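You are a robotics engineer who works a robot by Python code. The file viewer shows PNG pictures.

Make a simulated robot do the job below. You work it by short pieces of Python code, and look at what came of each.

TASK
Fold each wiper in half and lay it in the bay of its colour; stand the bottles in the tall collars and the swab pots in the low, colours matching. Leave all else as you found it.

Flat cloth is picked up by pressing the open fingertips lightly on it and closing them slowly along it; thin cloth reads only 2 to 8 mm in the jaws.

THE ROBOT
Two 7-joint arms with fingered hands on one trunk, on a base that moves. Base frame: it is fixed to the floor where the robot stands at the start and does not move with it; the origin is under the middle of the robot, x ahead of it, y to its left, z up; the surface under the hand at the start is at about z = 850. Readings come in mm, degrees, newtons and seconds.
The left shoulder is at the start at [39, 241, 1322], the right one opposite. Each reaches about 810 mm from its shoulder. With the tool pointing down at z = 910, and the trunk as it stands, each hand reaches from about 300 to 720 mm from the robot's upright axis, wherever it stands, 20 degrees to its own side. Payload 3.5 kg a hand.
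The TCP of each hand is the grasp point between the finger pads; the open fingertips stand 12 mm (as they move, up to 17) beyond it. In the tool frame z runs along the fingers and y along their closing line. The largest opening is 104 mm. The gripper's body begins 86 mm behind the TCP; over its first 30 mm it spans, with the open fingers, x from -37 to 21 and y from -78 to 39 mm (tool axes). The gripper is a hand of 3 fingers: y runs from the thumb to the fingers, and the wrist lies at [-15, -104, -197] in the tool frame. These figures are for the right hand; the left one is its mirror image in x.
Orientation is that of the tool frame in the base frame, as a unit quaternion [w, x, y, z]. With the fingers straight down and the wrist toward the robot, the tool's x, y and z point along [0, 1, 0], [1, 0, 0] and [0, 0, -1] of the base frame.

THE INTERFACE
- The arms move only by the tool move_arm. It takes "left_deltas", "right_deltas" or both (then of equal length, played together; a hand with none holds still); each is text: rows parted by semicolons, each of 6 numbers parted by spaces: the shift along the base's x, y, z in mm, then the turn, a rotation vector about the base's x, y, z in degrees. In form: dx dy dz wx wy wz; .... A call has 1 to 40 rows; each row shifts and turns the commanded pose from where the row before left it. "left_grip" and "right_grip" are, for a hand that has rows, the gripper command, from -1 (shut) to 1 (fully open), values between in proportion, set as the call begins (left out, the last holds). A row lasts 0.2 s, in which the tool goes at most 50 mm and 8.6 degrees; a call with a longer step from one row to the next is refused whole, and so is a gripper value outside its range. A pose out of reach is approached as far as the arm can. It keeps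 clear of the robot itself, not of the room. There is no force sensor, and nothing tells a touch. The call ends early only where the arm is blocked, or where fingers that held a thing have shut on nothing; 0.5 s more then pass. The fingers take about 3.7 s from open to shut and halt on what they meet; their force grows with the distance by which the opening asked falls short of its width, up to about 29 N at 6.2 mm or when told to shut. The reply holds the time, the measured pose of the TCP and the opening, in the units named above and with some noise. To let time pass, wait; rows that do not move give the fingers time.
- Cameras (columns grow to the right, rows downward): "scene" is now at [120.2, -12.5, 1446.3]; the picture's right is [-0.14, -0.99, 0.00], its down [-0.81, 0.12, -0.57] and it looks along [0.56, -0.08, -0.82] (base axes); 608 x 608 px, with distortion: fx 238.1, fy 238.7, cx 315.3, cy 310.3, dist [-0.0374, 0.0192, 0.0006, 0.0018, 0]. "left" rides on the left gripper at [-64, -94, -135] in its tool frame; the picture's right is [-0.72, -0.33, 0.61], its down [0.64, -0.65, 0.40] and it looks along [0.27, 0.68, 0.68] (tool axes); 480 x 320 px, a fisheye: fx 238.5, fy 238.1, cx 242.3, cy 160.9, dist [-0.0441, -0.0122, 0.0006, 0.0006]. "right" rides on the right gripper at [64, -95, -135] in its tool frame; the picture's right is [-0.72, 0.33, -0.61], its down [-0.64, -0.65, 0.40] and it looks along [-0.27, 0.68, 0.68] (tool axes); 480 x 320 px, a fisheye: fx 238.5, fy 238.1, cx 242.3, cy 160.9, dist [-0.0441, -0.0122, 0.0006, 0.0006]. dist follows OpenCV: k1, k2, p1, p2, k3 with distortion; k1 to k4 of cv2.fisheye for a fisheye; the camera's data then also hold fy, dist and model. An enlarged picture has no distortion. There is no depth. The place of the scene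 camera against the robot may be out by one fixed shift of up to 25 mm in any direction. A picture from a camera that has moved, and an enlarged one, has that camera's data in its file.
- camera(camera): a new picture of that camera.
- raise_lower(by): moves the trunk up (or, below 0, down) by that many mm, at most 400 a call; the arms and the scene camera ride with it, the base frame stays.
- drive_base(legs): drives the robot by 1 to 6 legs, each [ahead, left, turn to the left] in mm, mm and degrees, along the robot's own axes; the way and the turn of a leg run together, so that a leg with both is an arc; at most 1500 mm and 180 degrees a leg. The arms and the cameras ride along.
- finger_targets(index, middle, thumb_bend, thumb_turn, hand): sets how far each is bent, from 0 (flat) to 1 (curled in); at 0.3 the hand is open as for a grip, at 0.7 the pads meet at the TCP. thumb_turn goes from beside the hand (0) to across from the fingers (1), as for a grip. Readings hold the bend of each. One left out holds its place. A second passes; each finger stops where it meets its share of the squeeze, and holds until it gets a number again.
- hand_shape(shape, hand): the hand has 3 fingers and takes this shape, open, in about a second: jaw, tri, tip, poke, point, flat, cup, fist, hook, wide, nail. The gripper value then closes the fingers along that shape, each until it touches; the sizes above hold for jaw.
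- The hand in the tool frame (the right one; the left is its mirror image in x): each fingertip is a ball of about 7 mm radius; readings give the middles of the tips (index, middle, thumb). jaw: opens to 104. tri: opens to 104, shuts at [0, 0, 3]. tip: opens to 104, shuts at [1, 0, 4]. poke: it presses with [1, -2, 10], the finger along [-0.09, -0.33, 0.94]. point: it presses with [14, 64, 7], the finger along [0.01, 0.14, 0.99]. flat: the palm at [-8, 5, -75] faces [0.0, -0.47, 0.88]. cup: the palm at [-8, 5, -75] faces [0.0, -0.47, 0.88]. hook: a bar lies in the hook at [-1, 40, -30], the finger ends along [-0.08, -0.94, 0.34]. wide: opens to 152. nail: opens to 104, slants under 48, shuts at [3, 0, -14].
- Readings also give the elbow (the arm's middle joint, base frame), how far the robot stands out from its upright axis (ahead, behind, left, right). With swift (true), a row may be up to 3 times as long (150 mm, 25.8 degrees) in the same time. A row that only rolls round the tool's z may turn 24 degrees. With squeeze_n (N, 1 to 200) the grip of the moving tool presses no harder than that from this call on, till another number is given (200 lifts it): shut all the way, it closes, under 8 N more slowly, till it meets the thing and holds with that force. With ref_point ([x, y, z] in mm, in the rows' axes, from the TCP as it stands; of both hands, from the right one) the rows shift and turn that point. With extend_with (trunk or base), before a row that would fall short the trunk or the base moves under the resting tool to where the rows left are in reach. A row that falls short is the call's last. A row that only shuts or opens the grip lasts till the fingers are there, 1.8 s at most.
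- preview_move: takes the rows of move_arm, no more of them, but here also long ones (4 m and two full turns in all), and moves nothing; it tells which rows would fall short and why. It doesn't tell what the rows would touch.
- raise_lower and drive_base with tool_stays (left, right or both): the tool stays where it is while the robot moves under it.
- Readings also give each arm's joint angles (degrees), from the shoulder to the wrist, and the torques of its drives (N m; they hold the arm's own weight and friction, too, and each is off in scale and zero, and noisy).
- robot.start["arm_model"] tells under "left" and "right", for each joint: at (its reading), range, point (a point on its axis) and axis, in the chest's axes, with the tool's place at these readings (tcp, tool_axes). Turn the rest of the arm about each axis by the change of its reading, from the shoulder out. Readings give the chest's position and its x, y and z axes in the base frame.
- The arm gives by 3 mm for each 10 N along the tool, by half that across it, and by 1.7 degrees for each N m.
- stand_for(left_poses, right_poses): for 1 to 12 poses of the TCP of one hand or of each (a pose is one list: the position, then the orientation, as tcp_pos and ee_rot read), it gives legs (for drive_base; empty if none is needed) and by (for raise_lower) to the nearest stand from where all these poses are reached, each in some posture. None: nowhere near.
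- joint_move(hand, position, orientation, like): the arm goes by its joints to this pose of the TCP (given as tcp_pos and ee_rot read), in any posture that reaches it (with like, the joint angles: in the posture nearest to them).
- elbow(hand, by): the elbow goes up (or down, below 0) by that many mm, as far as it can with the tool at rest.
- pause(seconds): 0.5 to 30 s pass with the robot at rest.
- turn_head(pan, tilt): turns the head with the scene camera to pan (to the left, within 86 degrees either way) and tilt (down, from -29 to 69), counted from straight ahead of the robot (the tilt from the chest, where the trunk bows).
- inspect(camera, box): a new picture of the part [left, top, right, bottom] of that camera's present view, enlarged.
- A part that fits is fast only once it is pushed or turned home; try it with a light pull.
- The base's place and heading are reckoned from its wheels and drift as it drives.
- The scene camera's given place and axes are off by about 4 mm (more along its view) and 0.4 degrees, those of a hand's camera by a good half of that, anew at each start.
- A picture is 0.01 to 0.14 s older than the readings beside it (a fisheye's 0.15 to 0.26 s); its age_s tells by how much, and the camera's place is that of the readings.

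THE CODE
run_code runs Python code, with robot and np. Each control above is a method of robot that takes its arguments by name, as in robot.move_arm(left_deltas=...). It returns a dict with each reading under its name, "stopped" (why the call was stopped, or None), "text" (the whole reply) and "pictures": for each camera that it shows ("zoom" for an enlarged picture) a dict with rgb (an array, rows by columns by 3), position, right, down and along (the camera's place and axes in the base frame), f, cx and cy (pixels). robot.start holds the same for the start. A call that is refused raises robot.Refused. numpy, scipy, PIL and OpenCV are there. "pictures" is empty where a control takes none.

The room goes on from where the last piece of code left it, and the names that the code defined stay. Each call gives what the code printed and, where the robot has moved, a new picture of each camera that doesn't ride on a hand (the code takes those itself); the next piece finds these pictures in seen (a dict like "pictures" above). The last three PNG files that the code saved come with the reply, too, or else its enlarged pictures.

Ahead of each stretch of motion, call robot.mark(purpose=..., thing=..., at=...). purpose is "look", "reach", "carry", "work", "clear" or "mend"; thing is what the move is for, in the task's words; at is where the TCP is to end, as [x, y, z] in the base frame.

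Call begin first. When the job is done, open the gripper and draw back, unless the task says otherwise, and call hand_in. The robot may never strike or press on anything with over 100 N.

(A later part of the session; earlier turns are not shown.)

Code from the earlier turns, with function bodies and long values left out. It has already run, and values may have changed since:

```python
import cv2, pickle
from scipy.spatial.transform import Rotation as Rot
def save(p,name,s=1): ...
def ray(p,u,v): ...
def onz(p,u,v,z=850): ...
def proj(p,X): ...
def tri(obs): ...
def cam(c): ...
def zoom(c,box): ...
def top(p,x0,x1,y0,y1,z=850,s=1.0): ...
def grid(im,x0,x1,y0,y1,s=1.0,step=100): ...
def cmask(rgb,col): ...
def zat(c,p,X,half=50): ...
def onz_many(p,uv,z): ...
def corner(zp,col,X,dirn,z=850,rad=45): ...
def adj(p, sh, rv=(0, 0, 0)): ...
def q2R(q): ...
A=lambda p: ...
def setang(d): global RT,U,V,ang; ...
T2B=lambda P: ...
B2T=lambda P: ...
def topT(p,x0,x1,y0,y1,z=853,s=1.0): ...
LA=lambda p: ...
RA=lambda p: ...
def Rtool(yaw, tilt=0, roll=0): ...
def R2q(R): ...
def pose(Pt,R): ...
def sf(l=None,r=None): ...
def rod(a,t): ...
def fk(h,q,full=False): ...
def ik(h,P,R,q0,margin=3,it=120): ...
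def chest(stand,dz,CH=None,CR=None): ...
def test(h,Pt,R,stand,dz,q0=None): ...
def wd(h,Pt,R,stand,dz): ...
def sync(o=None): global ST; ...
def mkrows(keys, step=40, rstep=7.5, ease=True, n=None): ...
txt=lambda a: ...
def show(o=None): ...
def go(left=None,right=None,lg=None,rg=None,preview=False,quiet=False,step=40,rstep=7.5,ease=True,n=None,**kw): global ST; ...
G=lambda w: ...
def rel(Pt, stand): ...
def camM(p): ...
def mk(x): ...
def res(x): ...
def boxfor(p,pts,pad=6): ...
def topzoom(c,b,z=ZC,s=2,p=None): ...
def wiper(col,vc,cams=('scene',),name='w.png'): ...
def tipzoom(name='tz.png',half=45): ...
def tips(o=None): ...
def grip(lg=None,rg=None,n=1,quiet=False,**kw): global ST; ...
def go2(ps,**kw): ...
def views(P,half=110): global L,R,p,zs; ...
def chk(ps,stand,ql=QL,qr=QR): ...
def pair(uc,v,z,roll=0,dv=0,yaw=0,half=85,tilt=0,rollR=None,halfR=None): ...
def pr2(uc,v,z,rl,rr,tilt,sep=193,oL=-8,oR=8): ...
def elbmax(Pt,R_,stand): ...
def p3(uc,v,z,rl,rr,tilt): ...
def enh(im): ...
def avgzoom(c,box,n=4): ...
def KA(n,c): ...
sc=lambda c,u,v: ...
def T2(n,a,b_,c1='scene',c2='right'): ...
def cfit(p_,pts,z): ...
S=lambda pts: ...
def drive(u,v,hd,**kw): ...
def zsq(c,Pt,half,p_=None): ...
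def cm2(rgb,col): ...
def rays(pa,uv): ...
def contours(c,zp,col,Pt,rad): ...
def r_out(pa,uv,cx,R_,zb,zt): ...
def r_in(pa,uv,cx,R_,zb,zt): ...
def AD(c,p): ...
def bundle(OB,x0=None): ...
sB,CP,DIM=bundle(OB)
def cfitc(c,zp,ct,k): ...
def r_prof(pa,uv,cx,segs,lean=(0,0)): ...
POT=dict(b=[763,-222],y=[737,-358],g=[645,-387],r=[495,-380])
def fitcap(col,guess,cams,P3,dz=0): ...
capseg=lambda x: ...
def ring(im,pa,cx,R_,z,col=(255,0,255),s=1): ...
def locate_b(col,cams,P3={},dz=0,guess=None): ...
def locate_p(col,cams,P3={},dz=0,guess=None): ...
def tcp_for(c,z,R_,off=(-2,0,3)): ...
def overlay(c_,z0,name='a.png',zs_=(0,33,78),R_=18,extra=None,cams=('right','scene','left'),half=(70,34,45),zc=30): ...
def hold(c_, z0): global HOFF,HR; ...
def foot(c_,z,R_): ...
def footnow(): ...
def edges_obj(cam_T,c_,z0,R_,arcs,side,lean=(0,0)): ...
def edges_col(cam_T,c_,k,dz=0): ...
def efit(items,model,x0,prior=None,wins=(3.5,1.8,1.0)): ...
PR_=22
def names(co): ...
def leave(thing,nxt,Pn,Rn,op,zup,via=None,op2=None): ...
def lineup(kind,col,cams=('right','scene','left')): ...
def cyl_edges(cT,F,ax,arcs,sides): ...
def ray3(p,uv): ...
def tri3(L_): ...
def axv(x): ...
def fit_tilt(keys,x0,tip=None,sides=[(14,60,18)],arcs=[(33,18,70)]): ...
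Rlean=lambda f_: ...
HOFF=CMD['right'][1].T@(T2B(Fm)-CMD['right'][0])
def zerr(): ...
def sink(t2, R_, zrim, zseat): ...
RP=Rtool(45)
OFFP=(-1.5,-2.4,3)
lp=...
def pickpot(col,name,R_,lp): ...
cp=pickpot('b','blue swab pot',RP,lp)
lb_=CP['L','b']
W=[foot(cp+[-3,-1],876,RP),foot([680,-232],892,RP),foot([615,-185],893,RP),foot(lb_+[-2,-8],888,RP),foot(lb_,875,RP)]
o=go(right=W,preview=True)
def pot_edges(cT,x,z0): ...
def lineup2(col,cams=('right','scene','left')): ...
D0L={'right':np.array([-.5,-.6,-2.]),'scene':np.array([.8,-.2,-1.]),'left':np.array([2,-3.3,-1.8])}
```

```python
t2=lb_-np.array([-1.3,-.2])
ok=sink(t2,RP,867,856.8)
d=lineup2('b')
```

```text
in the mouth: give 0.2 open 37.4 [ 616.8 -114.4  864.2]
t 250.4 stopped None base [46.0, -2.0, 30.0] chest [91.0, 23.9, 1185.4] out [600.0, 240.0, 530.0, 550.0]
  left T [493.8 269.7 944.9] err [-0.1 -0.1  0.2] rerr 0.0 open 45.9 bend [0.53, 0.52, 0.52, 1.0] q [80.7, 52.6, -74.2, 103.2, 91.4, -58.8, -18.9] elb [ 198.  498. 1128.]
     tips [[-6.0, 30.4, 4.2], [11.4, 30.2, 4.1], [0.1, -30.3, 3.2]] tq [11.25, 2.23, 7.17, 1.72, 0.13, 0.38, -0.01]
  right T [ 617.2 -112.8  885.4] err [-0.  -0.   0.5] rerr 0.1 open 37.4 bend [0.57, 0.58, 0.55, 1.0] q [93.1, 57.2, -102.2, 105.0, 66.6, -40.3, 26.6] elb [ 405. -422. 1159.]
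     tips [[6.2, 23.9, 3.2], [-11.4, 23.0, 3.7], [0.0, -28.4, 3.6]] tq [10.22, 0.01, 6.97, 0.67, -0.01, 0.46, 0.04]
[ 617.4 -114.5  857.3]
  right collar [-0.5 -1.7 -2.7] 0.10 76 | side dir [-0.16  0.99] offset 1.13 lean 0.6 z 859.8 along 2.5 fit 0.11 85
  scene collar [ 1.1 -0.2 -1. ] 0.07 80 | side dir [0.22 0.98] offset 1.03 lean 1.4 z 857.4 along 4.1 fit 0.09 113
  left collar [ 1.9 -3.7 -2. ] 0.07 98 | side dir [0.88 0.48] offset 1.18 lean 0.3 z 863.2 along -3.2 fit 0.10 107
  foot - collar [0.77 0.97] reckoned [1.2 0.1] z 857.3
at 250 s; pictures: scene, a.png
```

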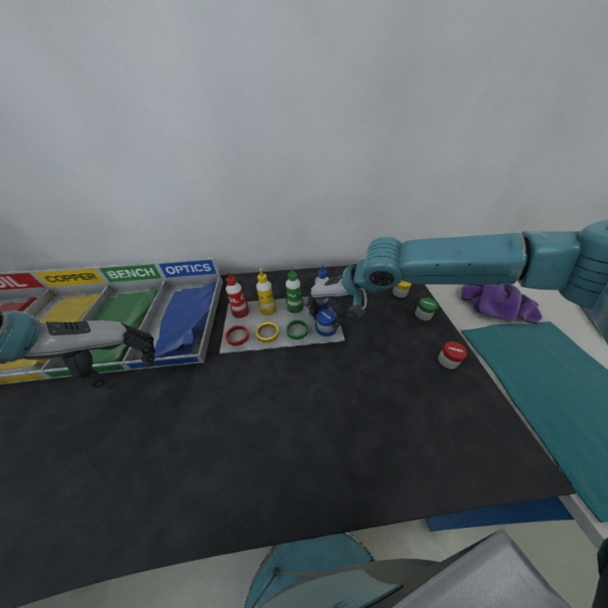

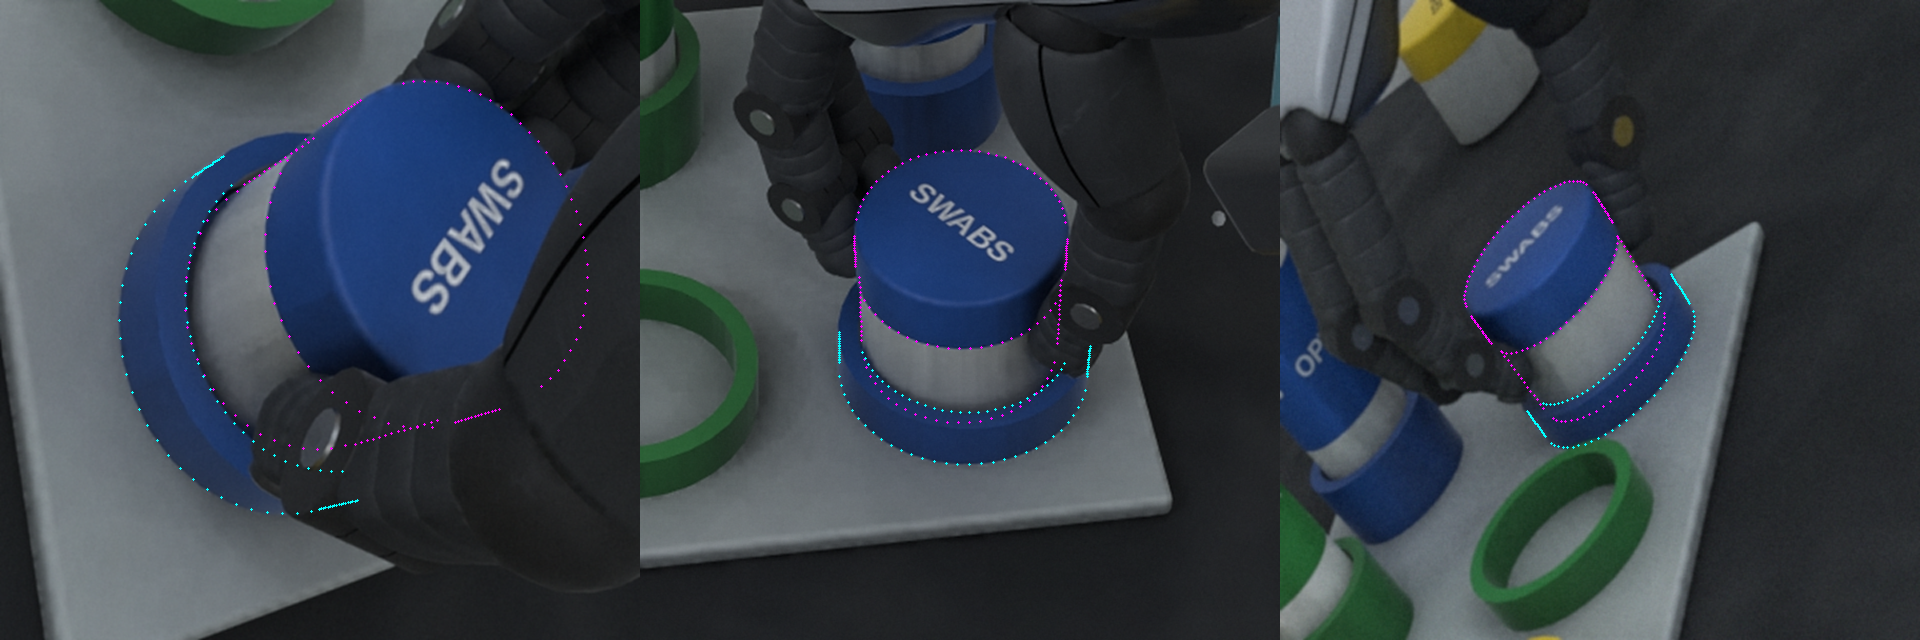

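```python
if leave('blue swab pot','green swab pot',tcp_for(POT['g'],922,RP,off=OFFP),RP,56,922,via=[([596,-160,935],RP),([610,-290,938],RP)],op2=68):
    lp=locate_p('g',['right','scene'])
    views(list(POT['g'])+[900],130)
```

```text
10 rows: every row is in reach
right fingertips at the last pose, as now bent (base frame): [[721.0, -163.0, 922.0], [736.0, -172.0, 921.0], [702.0, -212.0, 922.0]]
t 254.8 stopped None base [46.0, -2.0, 30.0] chest [91.1, 24.0, 1185.3] out [560.0, 240.0, 540.0, 620.0]
  left T [493.9 269.7 944.8] err [0.  0.  0.1] rerr 0.0 open 45.9 bend [0.53, 0.52, 0.52, 1.0] q [80.7, 52.6, -74.2, 103.2, 91.4, -58.8, -18.9] elb [ 198.  498. 1128.]
     tips [[-6.0, 30.4, 4.2], [11.4, 30.2, 4.1], [0.1, -30.3, 3.2]] tq [11.62, 1.66, 7.06, 1.84, 0.14, 0.42, -0.06]
  right T [ 630.4 -386.   925.6] err [0.1 0.  0.6] rerr 0.1 open 66.2 bend [0.44, 0.44, 0.44, 0.99] q [90.7, 84.3, -92.9, 84.8, 114.4, -49.4, -42.1] elb [ 294. -508. 1173.]
     tips [[5.8, 40.2, 4.0], [-11.0, 41.5, 3.7], [-0.5, -42.2, 3.6]] tq [7.62, 1.79, 7.09, 0.23, 0.32, 0.47, 0.05]
 pot g right [ 630.1 -390. ] 0.14
 pot g scene [ 629.8 -388.4] 0.17
at 255 s; pictures: scene, LR.png, sz.png
```

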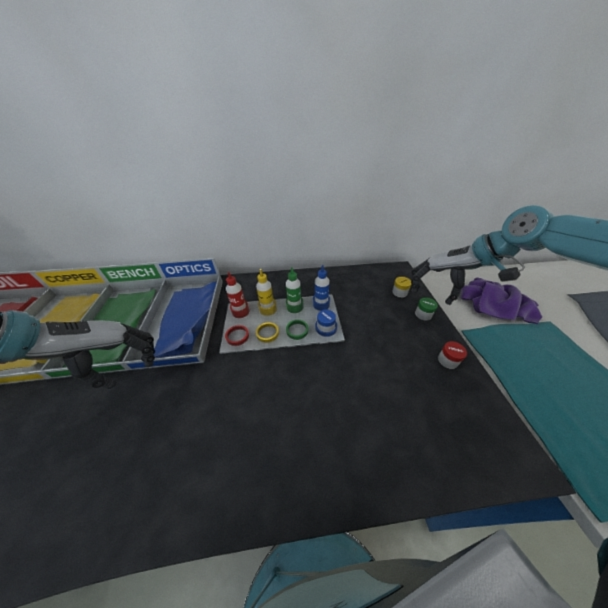

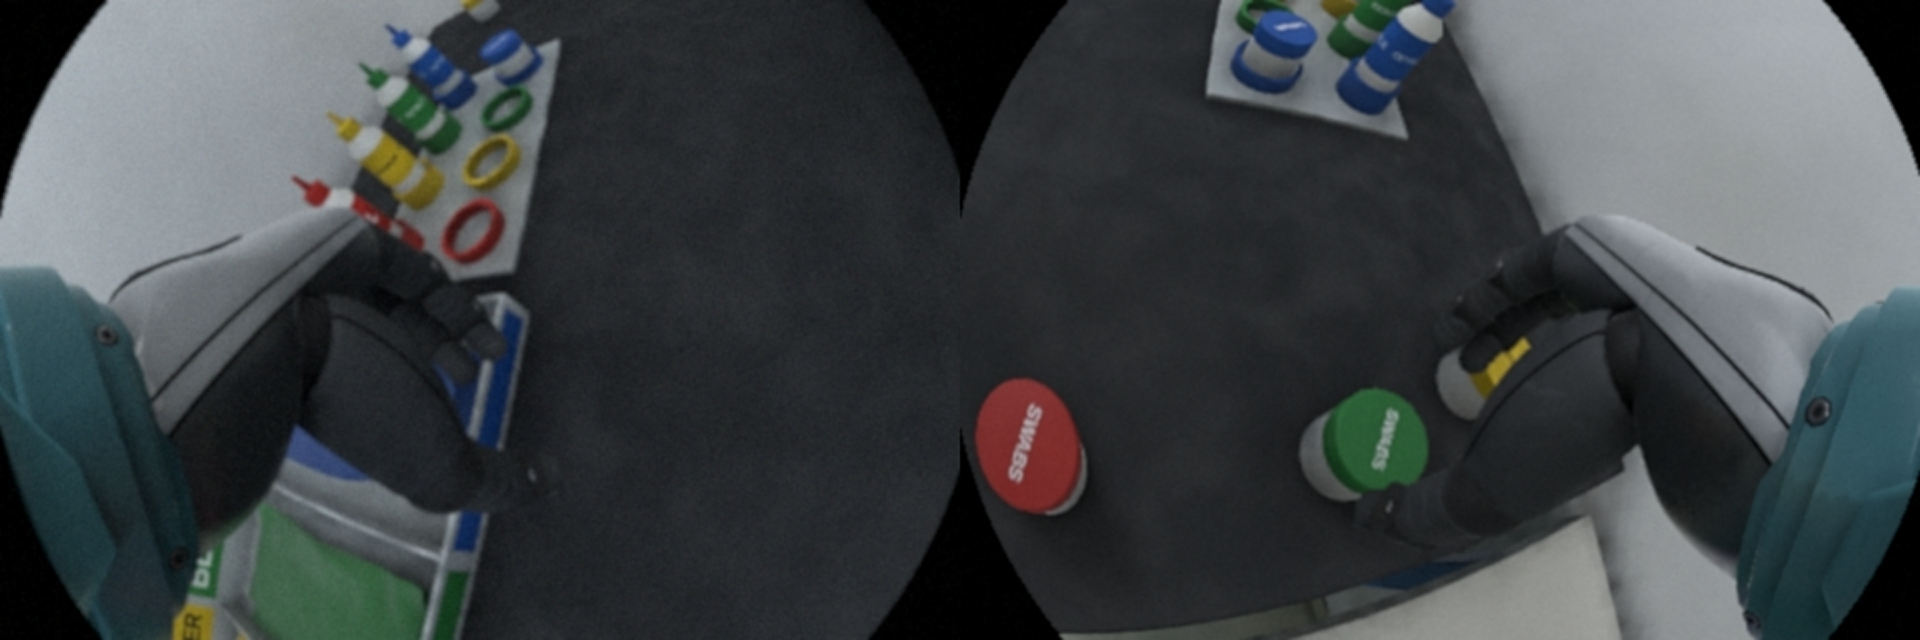

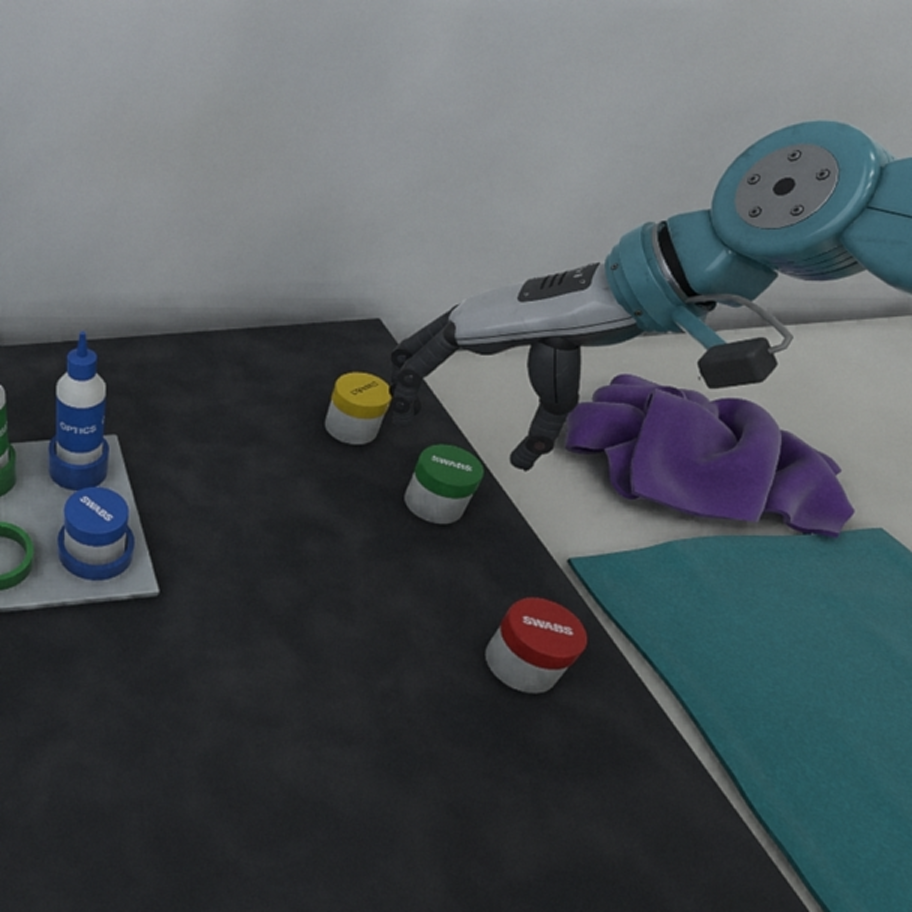

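```python
cp=pickpot('g','green swab pot',RP,lp)
if cp is not None:
    lg_=CP['L','g']
    W=[foot(cp+[-2,4],882,RP),foot([605,-280],915,RP),foot([592,-125],920,RP),foot(lg_+[-8,-9],908,RP),foot(lg_+[.6,0],873,RP)]
    o=go(right=W,preview=True)
    if 'every row is in reach' in o['text']:
        robot.mark(purpose='carry',thing='green swab pot',at=list(map(float,T2B(foot(lg_,857,RP)[0]))))
        go(right=W,step=36)
        d=lineup2('g');d2=lineup2('g')
```

```text
t 258.0 stopped None base [46.0, -2.0, 30.0] chest [91.1, 23.9, 1185.3] out [550.0, 240.0, 530.0, 620.0]
  left T [493.9 269.7 944.8] err [0.  0.  0.1] rerr 0.0 open 45.9 bend [0.53, 0.52, 0.52, 1.0] q [80.7, 52.6, -74.2, 103.2, 91.4, -58.8, -18.9] elb [ 198.  498. 1128.]
     tips [[-6.0, 30.4, 4.2], [11.4, 30.2, 4.1], [0.1, -30.3, 3.2]] tq [11.17, 2.62, 7.18, 1.71, 0.13, 0.44, -0.02]
  right T [ 630.1 -386.8  880.4] err [-0.1  0.3  0.4] rerr 0.1 open 35.9 bend [0.56, 0.57, 0.55, 1.0] q [84.7, 82.3, -94.6, 82.2, 118.3, -42.7, -47.2] elb [ 303. -504. 1164.]
     tips [[5.8, 24.9, 3.3], [-10.5, 23.2, 4.3], [-0.6, -27.4, 2.9]] tq [7.48, 2.8, 6.79, 0.02, 0.39, 0.34, -0.02]
 pot g scene [ 631.1 -388.3] 0.22
 pot g right [ 630.8 -388.5] 0.18
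HOFF [-2.5 -0.9 28.4]
12 rows: every row is in reach
right fingertips at the last pose, as now bent (base frame): [[608.0, 167.0, 897.0], [623.0, 159.0, 897.0], [589.0, 118.0, 898.0]]
t 261.1 stopped None base [46.0, -2.0, 30.0] chest [91.2, 24.0, 1184.8] out [620.0, 240.0, 540.0, 500.0]
  left T [493.8 269.5 944.9] err [-0.1 -0.2  0.2] rerr 0.0 open 45.9 bend [0.53, 0.52, 0.52, 1.0] q [80.8, 52.6, -74.2, 103.2, 91.4, -58.9, -18.8] elb [ 198.  498. 1128.]
     tips [[-6.0, 30.4, 4.2], [11.4, 30.2, 4.1], [0.1, -30.3, 3.2]] tq [11.22, 2.98, 7.05, 1.56, 0.16, 0.41, -0.02]
  right T [616.6 -37.2 901.6] err [-0.7  0.8  0.2] rerr 0.2 open 36.3 bend [0.58, 0.56, 0.55, 1.0] q [89.6, 46.1, -94.1, 102.5, 61.6, -48.7, 34.7] elb [ 436. -372. 1145.]
     tips [[6.1, 23.2, 4.0], [-11.8, 25.3, 4.0], [-0.6, -27.4, 2.9]] tq [12.37, 1.07, 7.57, 0.85, -0.27, 0.59, 0.06]
  right collar [-1.3 -1.1 -1.9] 0.14 93 | side dir [-0.16  0.99] offset -0.86 lean -0.1 z 864.1 along 8.6 fit 0.16 55
  scene collar [ 1.4 -0.1 -1.7] 0.09 97 | side dir [0.04 1.  ] offset -1.22 lean -0.8 z 871.4 along 4.9 fit 0.11 87
  left collar [ 2.9 -4.7 -2.8] 0.12 101 | side dir [0.83 0.56] offset 0.39 lean 2.2 z 875.9 along 1.5 fit 0.20 102
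  foot - collar [ 1.2  -1.13] reckoned [-0.1  0.9] z 873.2
  right collar [-1.3 -1.1 -1.8] 0.13 94 | side dir [-0.16  0.99] offset -0.73 lean -1.4 z 865.5 along 9.0 fit 0.20 59
  scene collar [ 1.3 -0.1 -1.6] 0.09 96 | side dir [0.04 1.  ] offset -1.08 lean -0.4 z 864.7 along 10.2 fit 0.16 91
  left collar [ 3.3 -5.2 -3.2] 0.12 101 | side dir [0.83 0.56] offset 0.42 lean 2.2 z 876.1 along 1.5 fit 0.22 102
  foot - collar [ 1.15 -1.  ] reckoned [-0.1  0.9] z 873.2
at 261 s; pictures: scene, a.png
```

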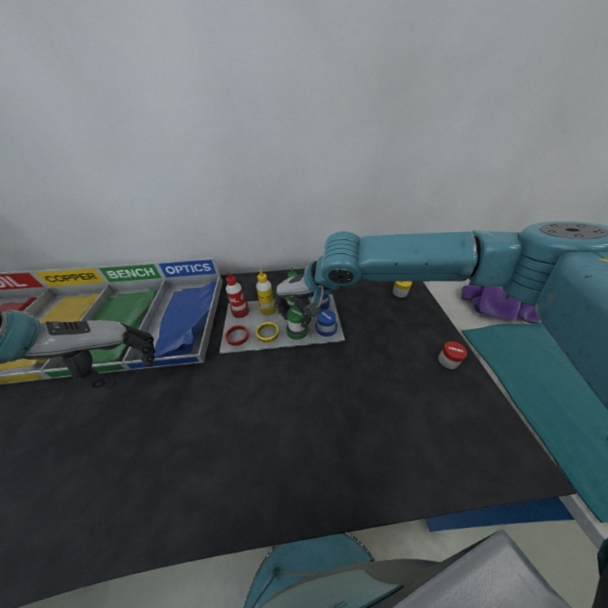

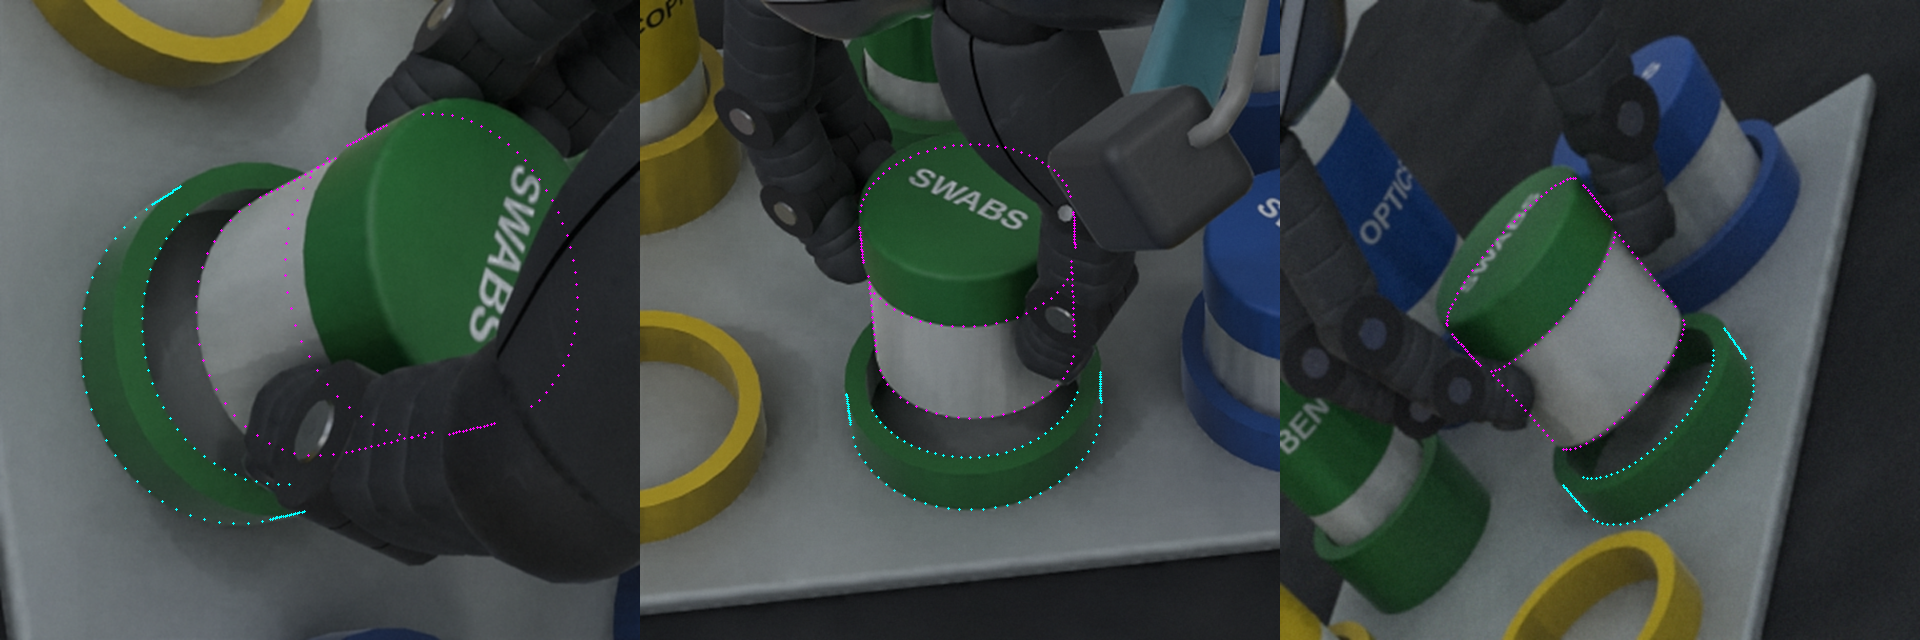

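```python
def lineup3(col,cams=('right','scene','left')):
    f0=footnow();tg=CP['L',col];items=[];Zs=[];lats=[]
    for c,hf in zip(('right','scene','left'),(55,28,34)):
        if c not in cams: continue
        zp=zsq(c,list(f0[:2])+[f0[2]+10],hf)
        if zp is None: continue
        pa=AD(c,zp);img=cv2.GaussianBlur(zp['rgb'].astype(np.float32),(0,0),1.3)
        x0=np.r_[tg,0]+D0L[c];best=None
        for wins in ((1.8,1.2,1),(3,1.5,1)):
            x,m,n=efit([(pa,img)],lambda cT,x:edges_col(cT,x[:2],'L',x[2]),x0,prior=lambda x:(x-x0)*.25,wins=wins)
            sc_=m*100/max(n,1)+.03*np.linalg.norm(x-x0)
            if best is None or sc_<best[0]: best=(sc_,x,m,n)
        _,x,m,n=best;d=x-[*tg,0];print(' ',c,'collar',d.round(1),'%.2f'%m,n)
        items.append((adj(pa,-T2B(d)),img));Zs.append(zp)
    md=lambda cT,p:pot_edges(cT,[p[0],p[1],p[3],p[4]],p[2]);res_=[]
    for l0 in ((0,0),(.09,0),(-.07,0),(0,.07),(0,-.07),(.07,.06),(.07,-.06)):
        p0=np.r_[f0+[-l0[0]*20,-l0[1]*20,3.5],l0]
        p,m,n=efit(items,md,p0,prior=lambda p:(p-p0)*[.05,.05,.05,1,1],wins=(3,2,1.2,1))
        res_.append((m/n**2*1e5,p,m,n))
    res_.sort(key=lambda r:r[0])
    for s_,p,m,n in res_[:3]: print('  foot - collar',(p[:2]-tg).round(1),'z %.1f (reck %.1f)'%(p[2],f0[2]),'lean',np.degrees(p[3:]).round(1),'fit %.2f'%m,n)
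    p=res_[0][1];ims=[]
    for (pa,img),zp in zip(items,Zs):
        cT=B2T(pa['position']);s_=640/zp['rgb'].shape[0];im=cv2.resize(zp['rgb'],(640,640),interpolation=cv2.INTER_CUBIC)
        for segs,cl in((md(cT,p),(255,0,255)),(edges_col(cT,tg,'L'),(0,255,255))):
            for u,v_ in proj(pa,T2B(np.vstack(segs))): cv2.circle(im,(int(round((u+.5)*s_-.5)),int(round((v_+.5)*s_-.5))),1,cl,-1)
        ims.append(im)
    save(np.hstack(ims),'a.png');return p
pp2=lineup3('g',cams=('scene','left'));pp=lineup3('g')
```

```text
scene collar [ 1.4 -0.1 -1.8] 0.09 97
  left collar [ 3.3 -5.3 -3.2] 0.12 100
  foot - collar [ 1.2 -1.4] z 875.5 (reck 873.2) lean [ 5.  -1.1] fit 0.12 142
  foot - collar [ 1.2 -1.4] z 875.6 (reck 873.2) lean [ 4.9 -1.1] fit 0.11 139
  foot - collar [ 1.5 -1.2] z 877.5 (reck 873.2) lean [ 3.  -1.2] fit 0.17 164
  right collar [-1.3 -1.1 -1.9] 0.14 94
  scene collar [ 1.2 -0.1 -1.6] 0.09 95
  left collar [ 3.3 -5.3 -3.3] 0.11 101
  foot - collar [ 1.7 -1.6] z 877.5 (reck 873.2) lean [ 3.2 -0.8] fit 0.13 219
  foot - collar [ 1.8 -1.6] z 877.3 (reck 873.2) lean [ 2.7 -0.6] fit 0.13 211
  foot - collar [ 1.6 -1.7] z 877.4 (reck 873.2) lean [ 3.9 -0.5] fit 0.14 209
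at 261 s; pictures: a.png
```

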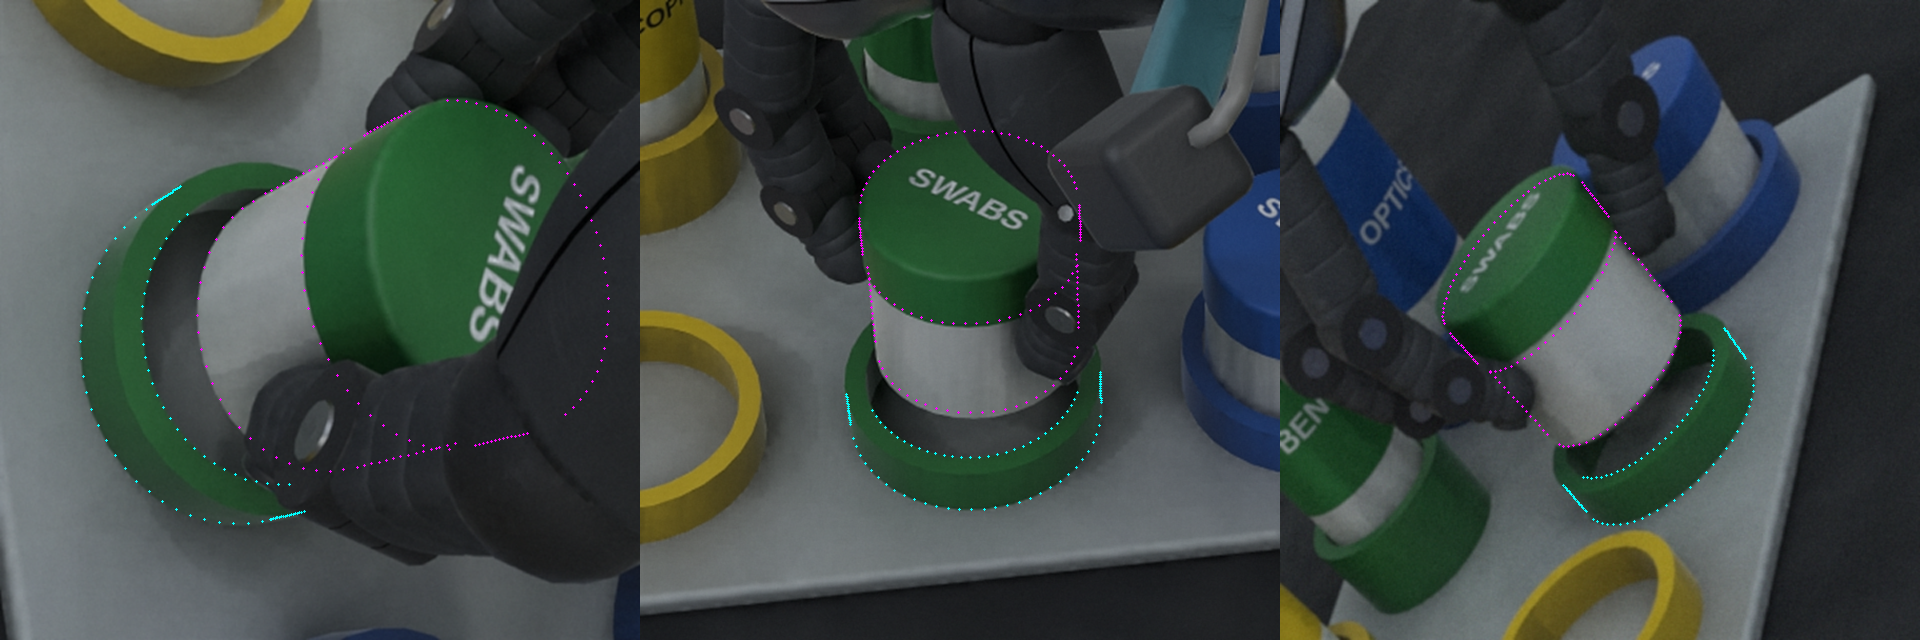

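```python
def upright(lean,R_):
    a_=T2B([lean[0],lean[1],1]);a_/=np.linalg.norm(a_);r_=np.cross(a_,[0,0,1]);return Rot.from_rotvec(r_).as_matrix()@R_
RPg=upright(np.radians([3.5,-.8]),RP)
t2=lg_+[.6,0]-np.array([1.5,-1.2])+[-.3,.5]
ok=sink(t2,RPg,867.5,856.8)
pp=lineup3('g')
```

```text
in the mouth: give 0.1 open 36.3 [616.1 -38.1 864.6]
t 262.9 stopped None base [46.0, -2.0, 30.0] chest [91.3, 24.0, 1184.8] out [610.0, 240.0, 540.0, 500.0]
  left T [493.9 269.6 944.8] err [-0.  -0.1  0.1] rerr 0.0 open 45.9 bend [0.53, 0.52, 0.52, 1.0] q [80.8, 52.6, -74.2, 103.2, 91.4, -58.9, -18.8] elb [ 198.  498. 1128.]
     tips [[-6.0, 30.4, 4.2], [11.4, 30.2, 4.1], [0.1, -30.3, 3.2]] tq [11.79, 2.42, 6.91, 1.44, 0.09, 0.41, 0.01]
  right T [613.5 -35.9 885.3] err [-0.2  0.   0.3] rerr 0.2 open 36.3 bend [0.58, 0.56, 0.55, 1.0] q [86.9, 46.1, -94.6, 105.0, 51.9, -48.5, 40.1] elb [ 434. -372. 1134.]
     tips [[6.1, 23.2, 4.0], [-11.8, 25.3, 4.0], [-0.6, -27.4, 2.9]] tq [11.98, 0.14, 7.49, 0.94, -0.29, 0.61, 0.05]
[616.5 -38.6 857.1]
  right collar [-2.4 -2.1 -0.7] 0.22 64
  scene collar [ 0.7 -0.2 -1. ] 0.07 60
  left collar [ 4.3 -6.7 -4.3] 0.16 93
  foot - collar [ 0.2 -0. ] z 862.1 (reck 857.1) lean [-0.7  0. ] fit 0.11 189
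  foot - collar [ 0.3 -0. ] z 862.3 (reck 857.1) lean [-0.9 -0. ] fit 0.10 186
  foot - collar [-0.   0.1] z 862.6 (reck 857.1) lean [-0.6 -0.2] fit 0.13 198
at 263 s; pictures: scene, a.png
```

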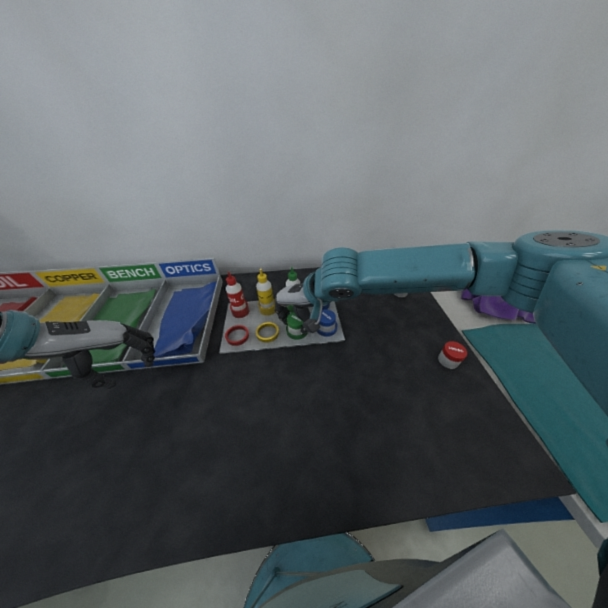

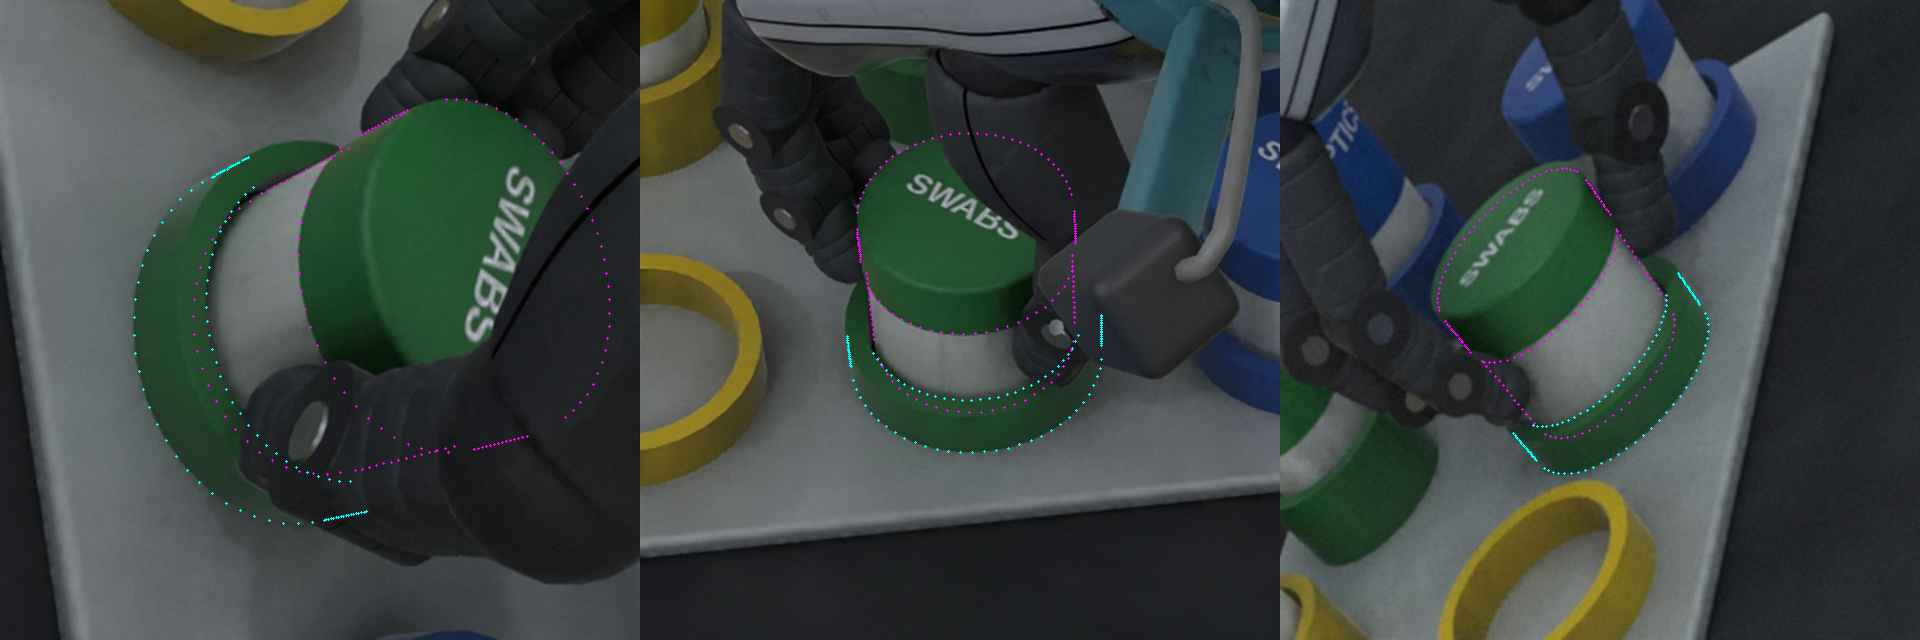

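```python
go(right=[foot(t2,854.8,RPg)],n=1,quiet=True);print('give',zerr())
RPy=Rtool(40)
if leave('green swab pot','yellow swab pot',tcp_for(POT['y'],922,RPy,off=OFFP),RPy,56,926,via=[([590,-110,940],RP),([620,-245,942],RP)],op2=68):
    lp=locate_p('y',['right','scene'])
    views(list(POT['y'])+[900],130)
```

```text
give 0.5573779410480029
12 rows: every row is in reach
right fingertips at the last pose, as now bent (base frame): [[807.0, -109.0, 921.0], [823.0, -117.0, 921.0], [784.0, -155.0, 922.0]]
t 269.0 stopped None base [46.0, -2.0, 30.0] chest [91.1, 23.9, 1184.9] out [660.0, 240.0, 540.0, 610.0]
  left T [493.8 269.7 945. ] err [-0.1 -0.1  0.3] rerr 0.0 open 45.9 bend [0.53, 0.52, 0.52, 1.0] q [80.8, 52.6, -74.2, 103.2, 91.4, -58.8, -18.8] elb [ 198.  498. 1128.]
     tips [[-6.0, 30.4, 4.2], [11.4, 30.2, 4.1], [0.1, -30.3, 3.2]] tq [11.02, 1.85, 7.14, 1.01, 0.19, 0.49, -0.07]
  right T [ 727.2 -357.6  924.4] err [-0.5  0.4 -0.6] rerr 0.4 open 65.5 bend [0.44, 0.44, 0.46, 1.0] q [89.1, 64.5, -88.2, 59.7, 113.5, -52.1, -41.2] elb [ 380. -449. 1158.]
     tips [[6.3, 41.4, 4.4], [-10.9, 40.6, 2.6], [-0.4, -41.8, 2.8]] tq [11.5, 2.22, 6.29, 0.25, 0.34, 0.48, 0.03]
 pot y right [ 726.2 -361.6] 0.11
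 pot y scene [ 726.6 -360.7] 0.11
at 269 s; pictures: scene, LR.png, sz.png
```

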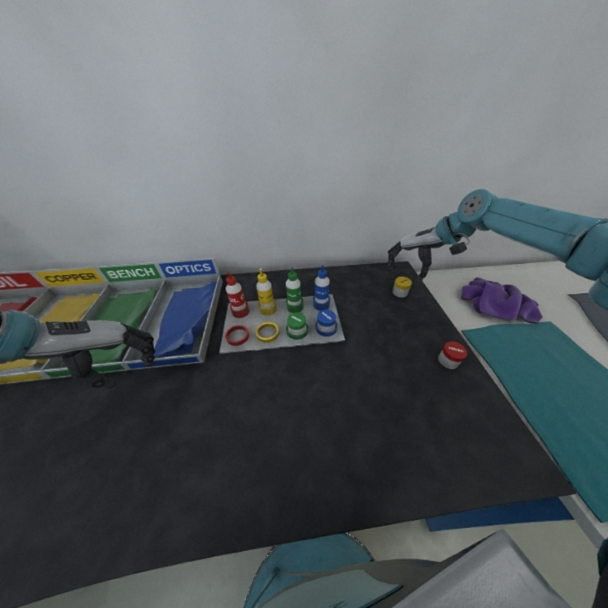

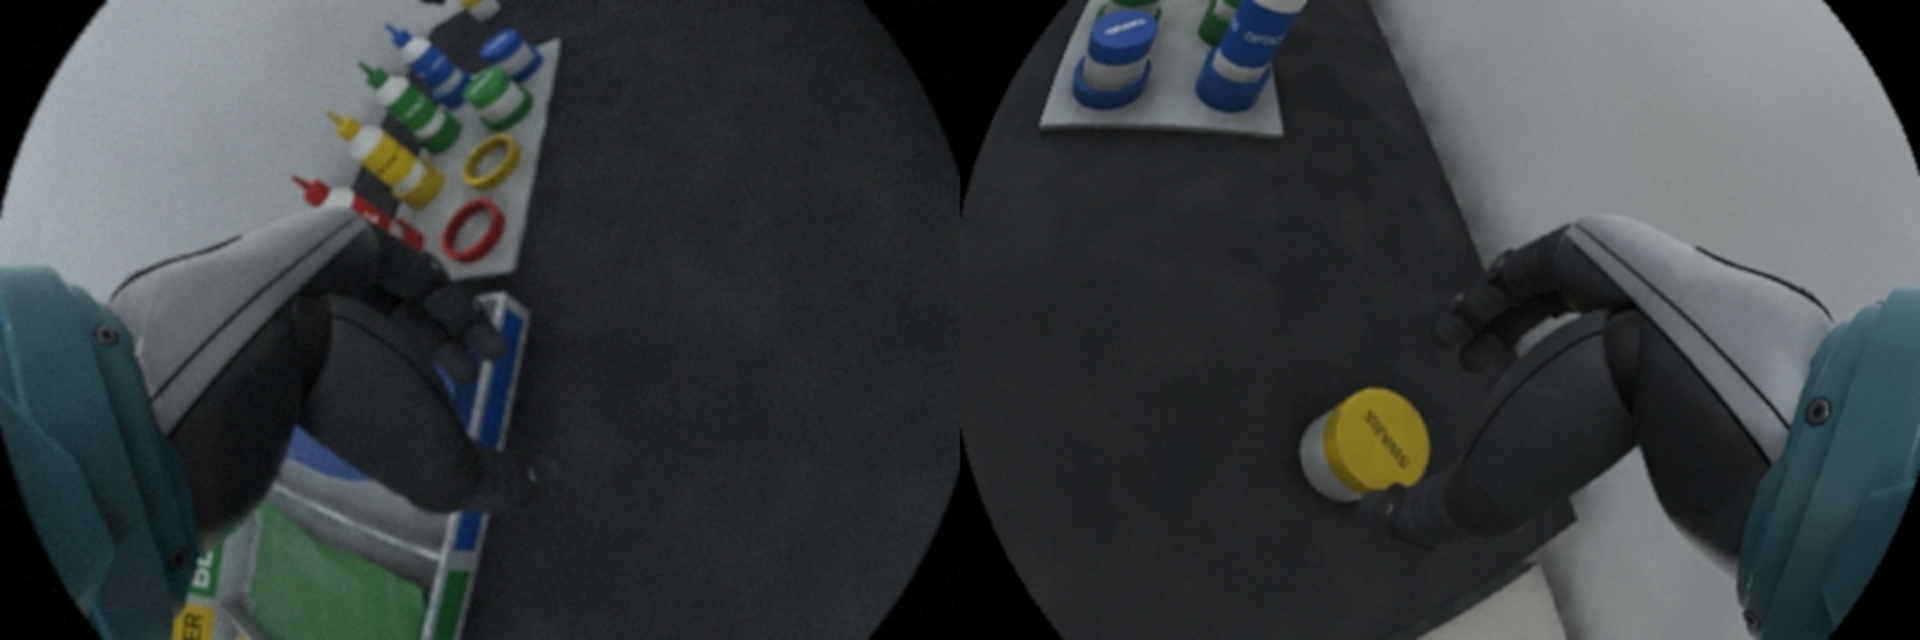

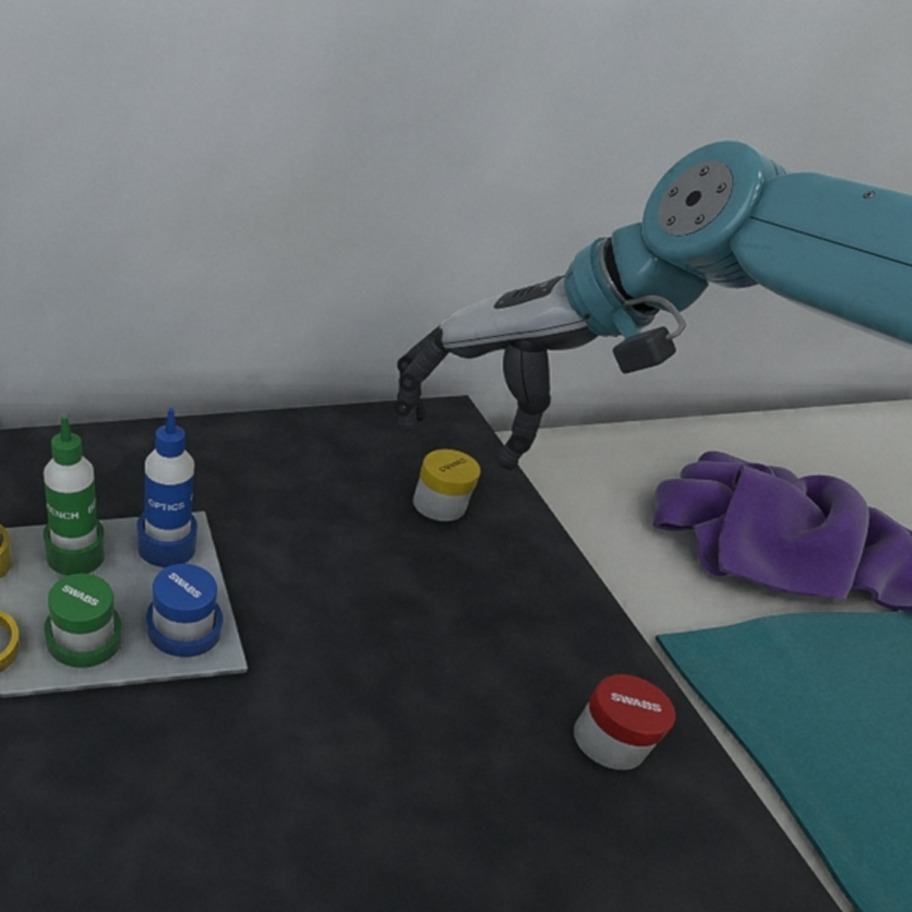

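```python
cp=pickpot('y','yellow swab pot',RPy,lp)
if cp is not None:
    ly_=CP['L','y']
    W=[foot(cp+[-3,3],880,RPy),foot([630,-260],915,RP),foot([590,-120],921,RP),foot([596,-25],920,RP),foot(ly_+[-6,-8],907,RP),foot(ly_+[.3,0],873,RP)]
    o=go(right=W,preview=True)
    if 'every row is in reach' in o['text']:
        robot.mark(purpose='carry',thing='yellow swab pot',at=list(map(float,T2B(foot(ly_,857,RP)[0]))))
        go(right=W,step=38)
        d=lineup2('y');pp2=lineup3('y',cams=('scene','left'));pp=lineup3('y')
```

```text
t 272.2 stopped None base [46.0, -2.0, 30.0] chest [91.2, 23.9, 1184.9] out [650.0, 240.0, 540.0, 610.0]
  left T [493.9 269.6 944.8] err [-0.  -0.1  0.1] rerr 0.0 open 45.9 bend [0.53, 0.52, 0.52, 1.0] q [80.8, 52.6, -74.2, 103.2, 91.4, -58.8, -18.9] elb [ 198.  498. 1128.]
     tips [[-6.0, 30.4, 4.2], [11.4, 30.2, 4.1], [0.1, -30.3, 3.2]] tq [11.44, 2.3, 6.75, 1.71, 0.07, 0.34, -0.01]
  right T [ 726.4 -358.9  879.4] err [-0.5  0.2 -0.6] rerr 0.3 open 37.7 bend [0.57, 0.57, 0.54, 1.0] q [82.5, 62.7, -86.7, 56.8, 116.0, -47.5, -45.6] elb [ 383. -444. 1139.]
     tips [[7.0, 25.6, 3.8], [-11.0, 23.7, 4.5], [1.0, -28.5, 3.2]] tq [11.06, 2.96, 6.24, 0.0, 0.46, 0.42, 0.0]
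 pot y scene [ 727.8 -360.1] 0.19
 pot y right [ 726.9 -360.5] 0.18
HOFF [-2.2 -0.3 27.4]
14 rows: every row is in reach
right fingertips at the last pose, as now bent (base frame): [[587.0, 238.0, 896.0], [602.0, 229.0, 896.0], [568.0, 188.0, 897.0]]
t 275.8 stopped None base [46.0, -2.0, 30.0] chest [91.0, 23.9, 1185.6] out [630.0, 240.0, 530.0, 450.0]
  left T [493.9 269.6 944.9] err [-0.  -0.1  0.2] rerr 0.0 open 45.9 bend [0.53, 0.52, 0.52, 1.0] q [80.7, 52.6, -74.2, 103.1, 91.4, -58.8, -18.9] elb [ 198.  498. 1128.]
     tips [[-6.0, 30.4, 4.2], [11.4, 30.2, 4.1], [0.1, -30.3, 3.2]] tq [11.02, 2.72, 7.23, 1.62, 0.09, 0.4, -0.07]
  right T [617.8  35.9 900.2] err [-0.5  0.6 -0.2] rerr 0.4 open 35.9 bend [0.57, 0.57, 0.55, 1.0] q [90.4, 33.3, -95.1, 94.7, 59.2, -50.4, 40.7] elb [ 460. -309. 1143.]
     tips [[5.7, 24.4, 4.2], [-11.0, 23.7, 4.5], [-0.9, -28.1, 2.7]] tq [13.17, 0.64, 7.73, 0.86, -0.31, 0.62, 0.07]
  right collar [-1.8 -2.1  0.3] 0.06 85 | side dir [-0.16  0.99] offset 1.36 lean 0.2 z 875.2 along -1.7 fit 0.10 91
  scene collar [ 0.4  0.  -0.2] 0.07 100 | side dir [-0.15  0.99] offset 1.16 lean 0.5 z 880.9 along -7.2 fit 0.07 97
  left collar [ 0.2 -0.7 -0.2] 0.11 101 | side dir [0.76 0.65] offset 0.55 lean 0.9 z 874.4 along -0.4 fit 0.11 113
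  foot - collar [-0.27  1.17] reckoned [-0.2  0.7] z 872.8
  scene collar [ 0.4  0.  -0.3] 0.07 100
  left collar [ 0.5 -1.1 -0.6] 0.12 101
  foot - collar [-0.2  1.2] z 874.4 (reck 872.8) lean [-0.2  1.3] fit 0.13 189
  foot - collar [-0.3  1.2] z 874.4 (reck 872.8) lean [-0.2  1.3] fit 0.13 188
  foot - collar [-0.2  1.2] z 874.4 (reck 872.8) lean [-0.2  1.3] fit 0.13 185
  right collar [-1.9 -2.1  0.3] 0.07 86
  scene collar [ 0.3  0.  -0.1] 0.07 101
  left collar [ 0.5 -1.1 -0.5] 0.10 101
  foot - collar [-0.7  1.3] z 874.2 (reck 872.8) lean [0.6 0.9] fit 0.17 291
  foot - collar [-0.7  1.3] z 874.2 (reck 872.8) lean [0.6 0.9] fit 0.18 295
  foot - collar [-0.7  1.4] z 874.2 (reck 872.8) lean [0.5 0.8] fit 0.18 293
at 276 s; pictures: scene, a.png
```

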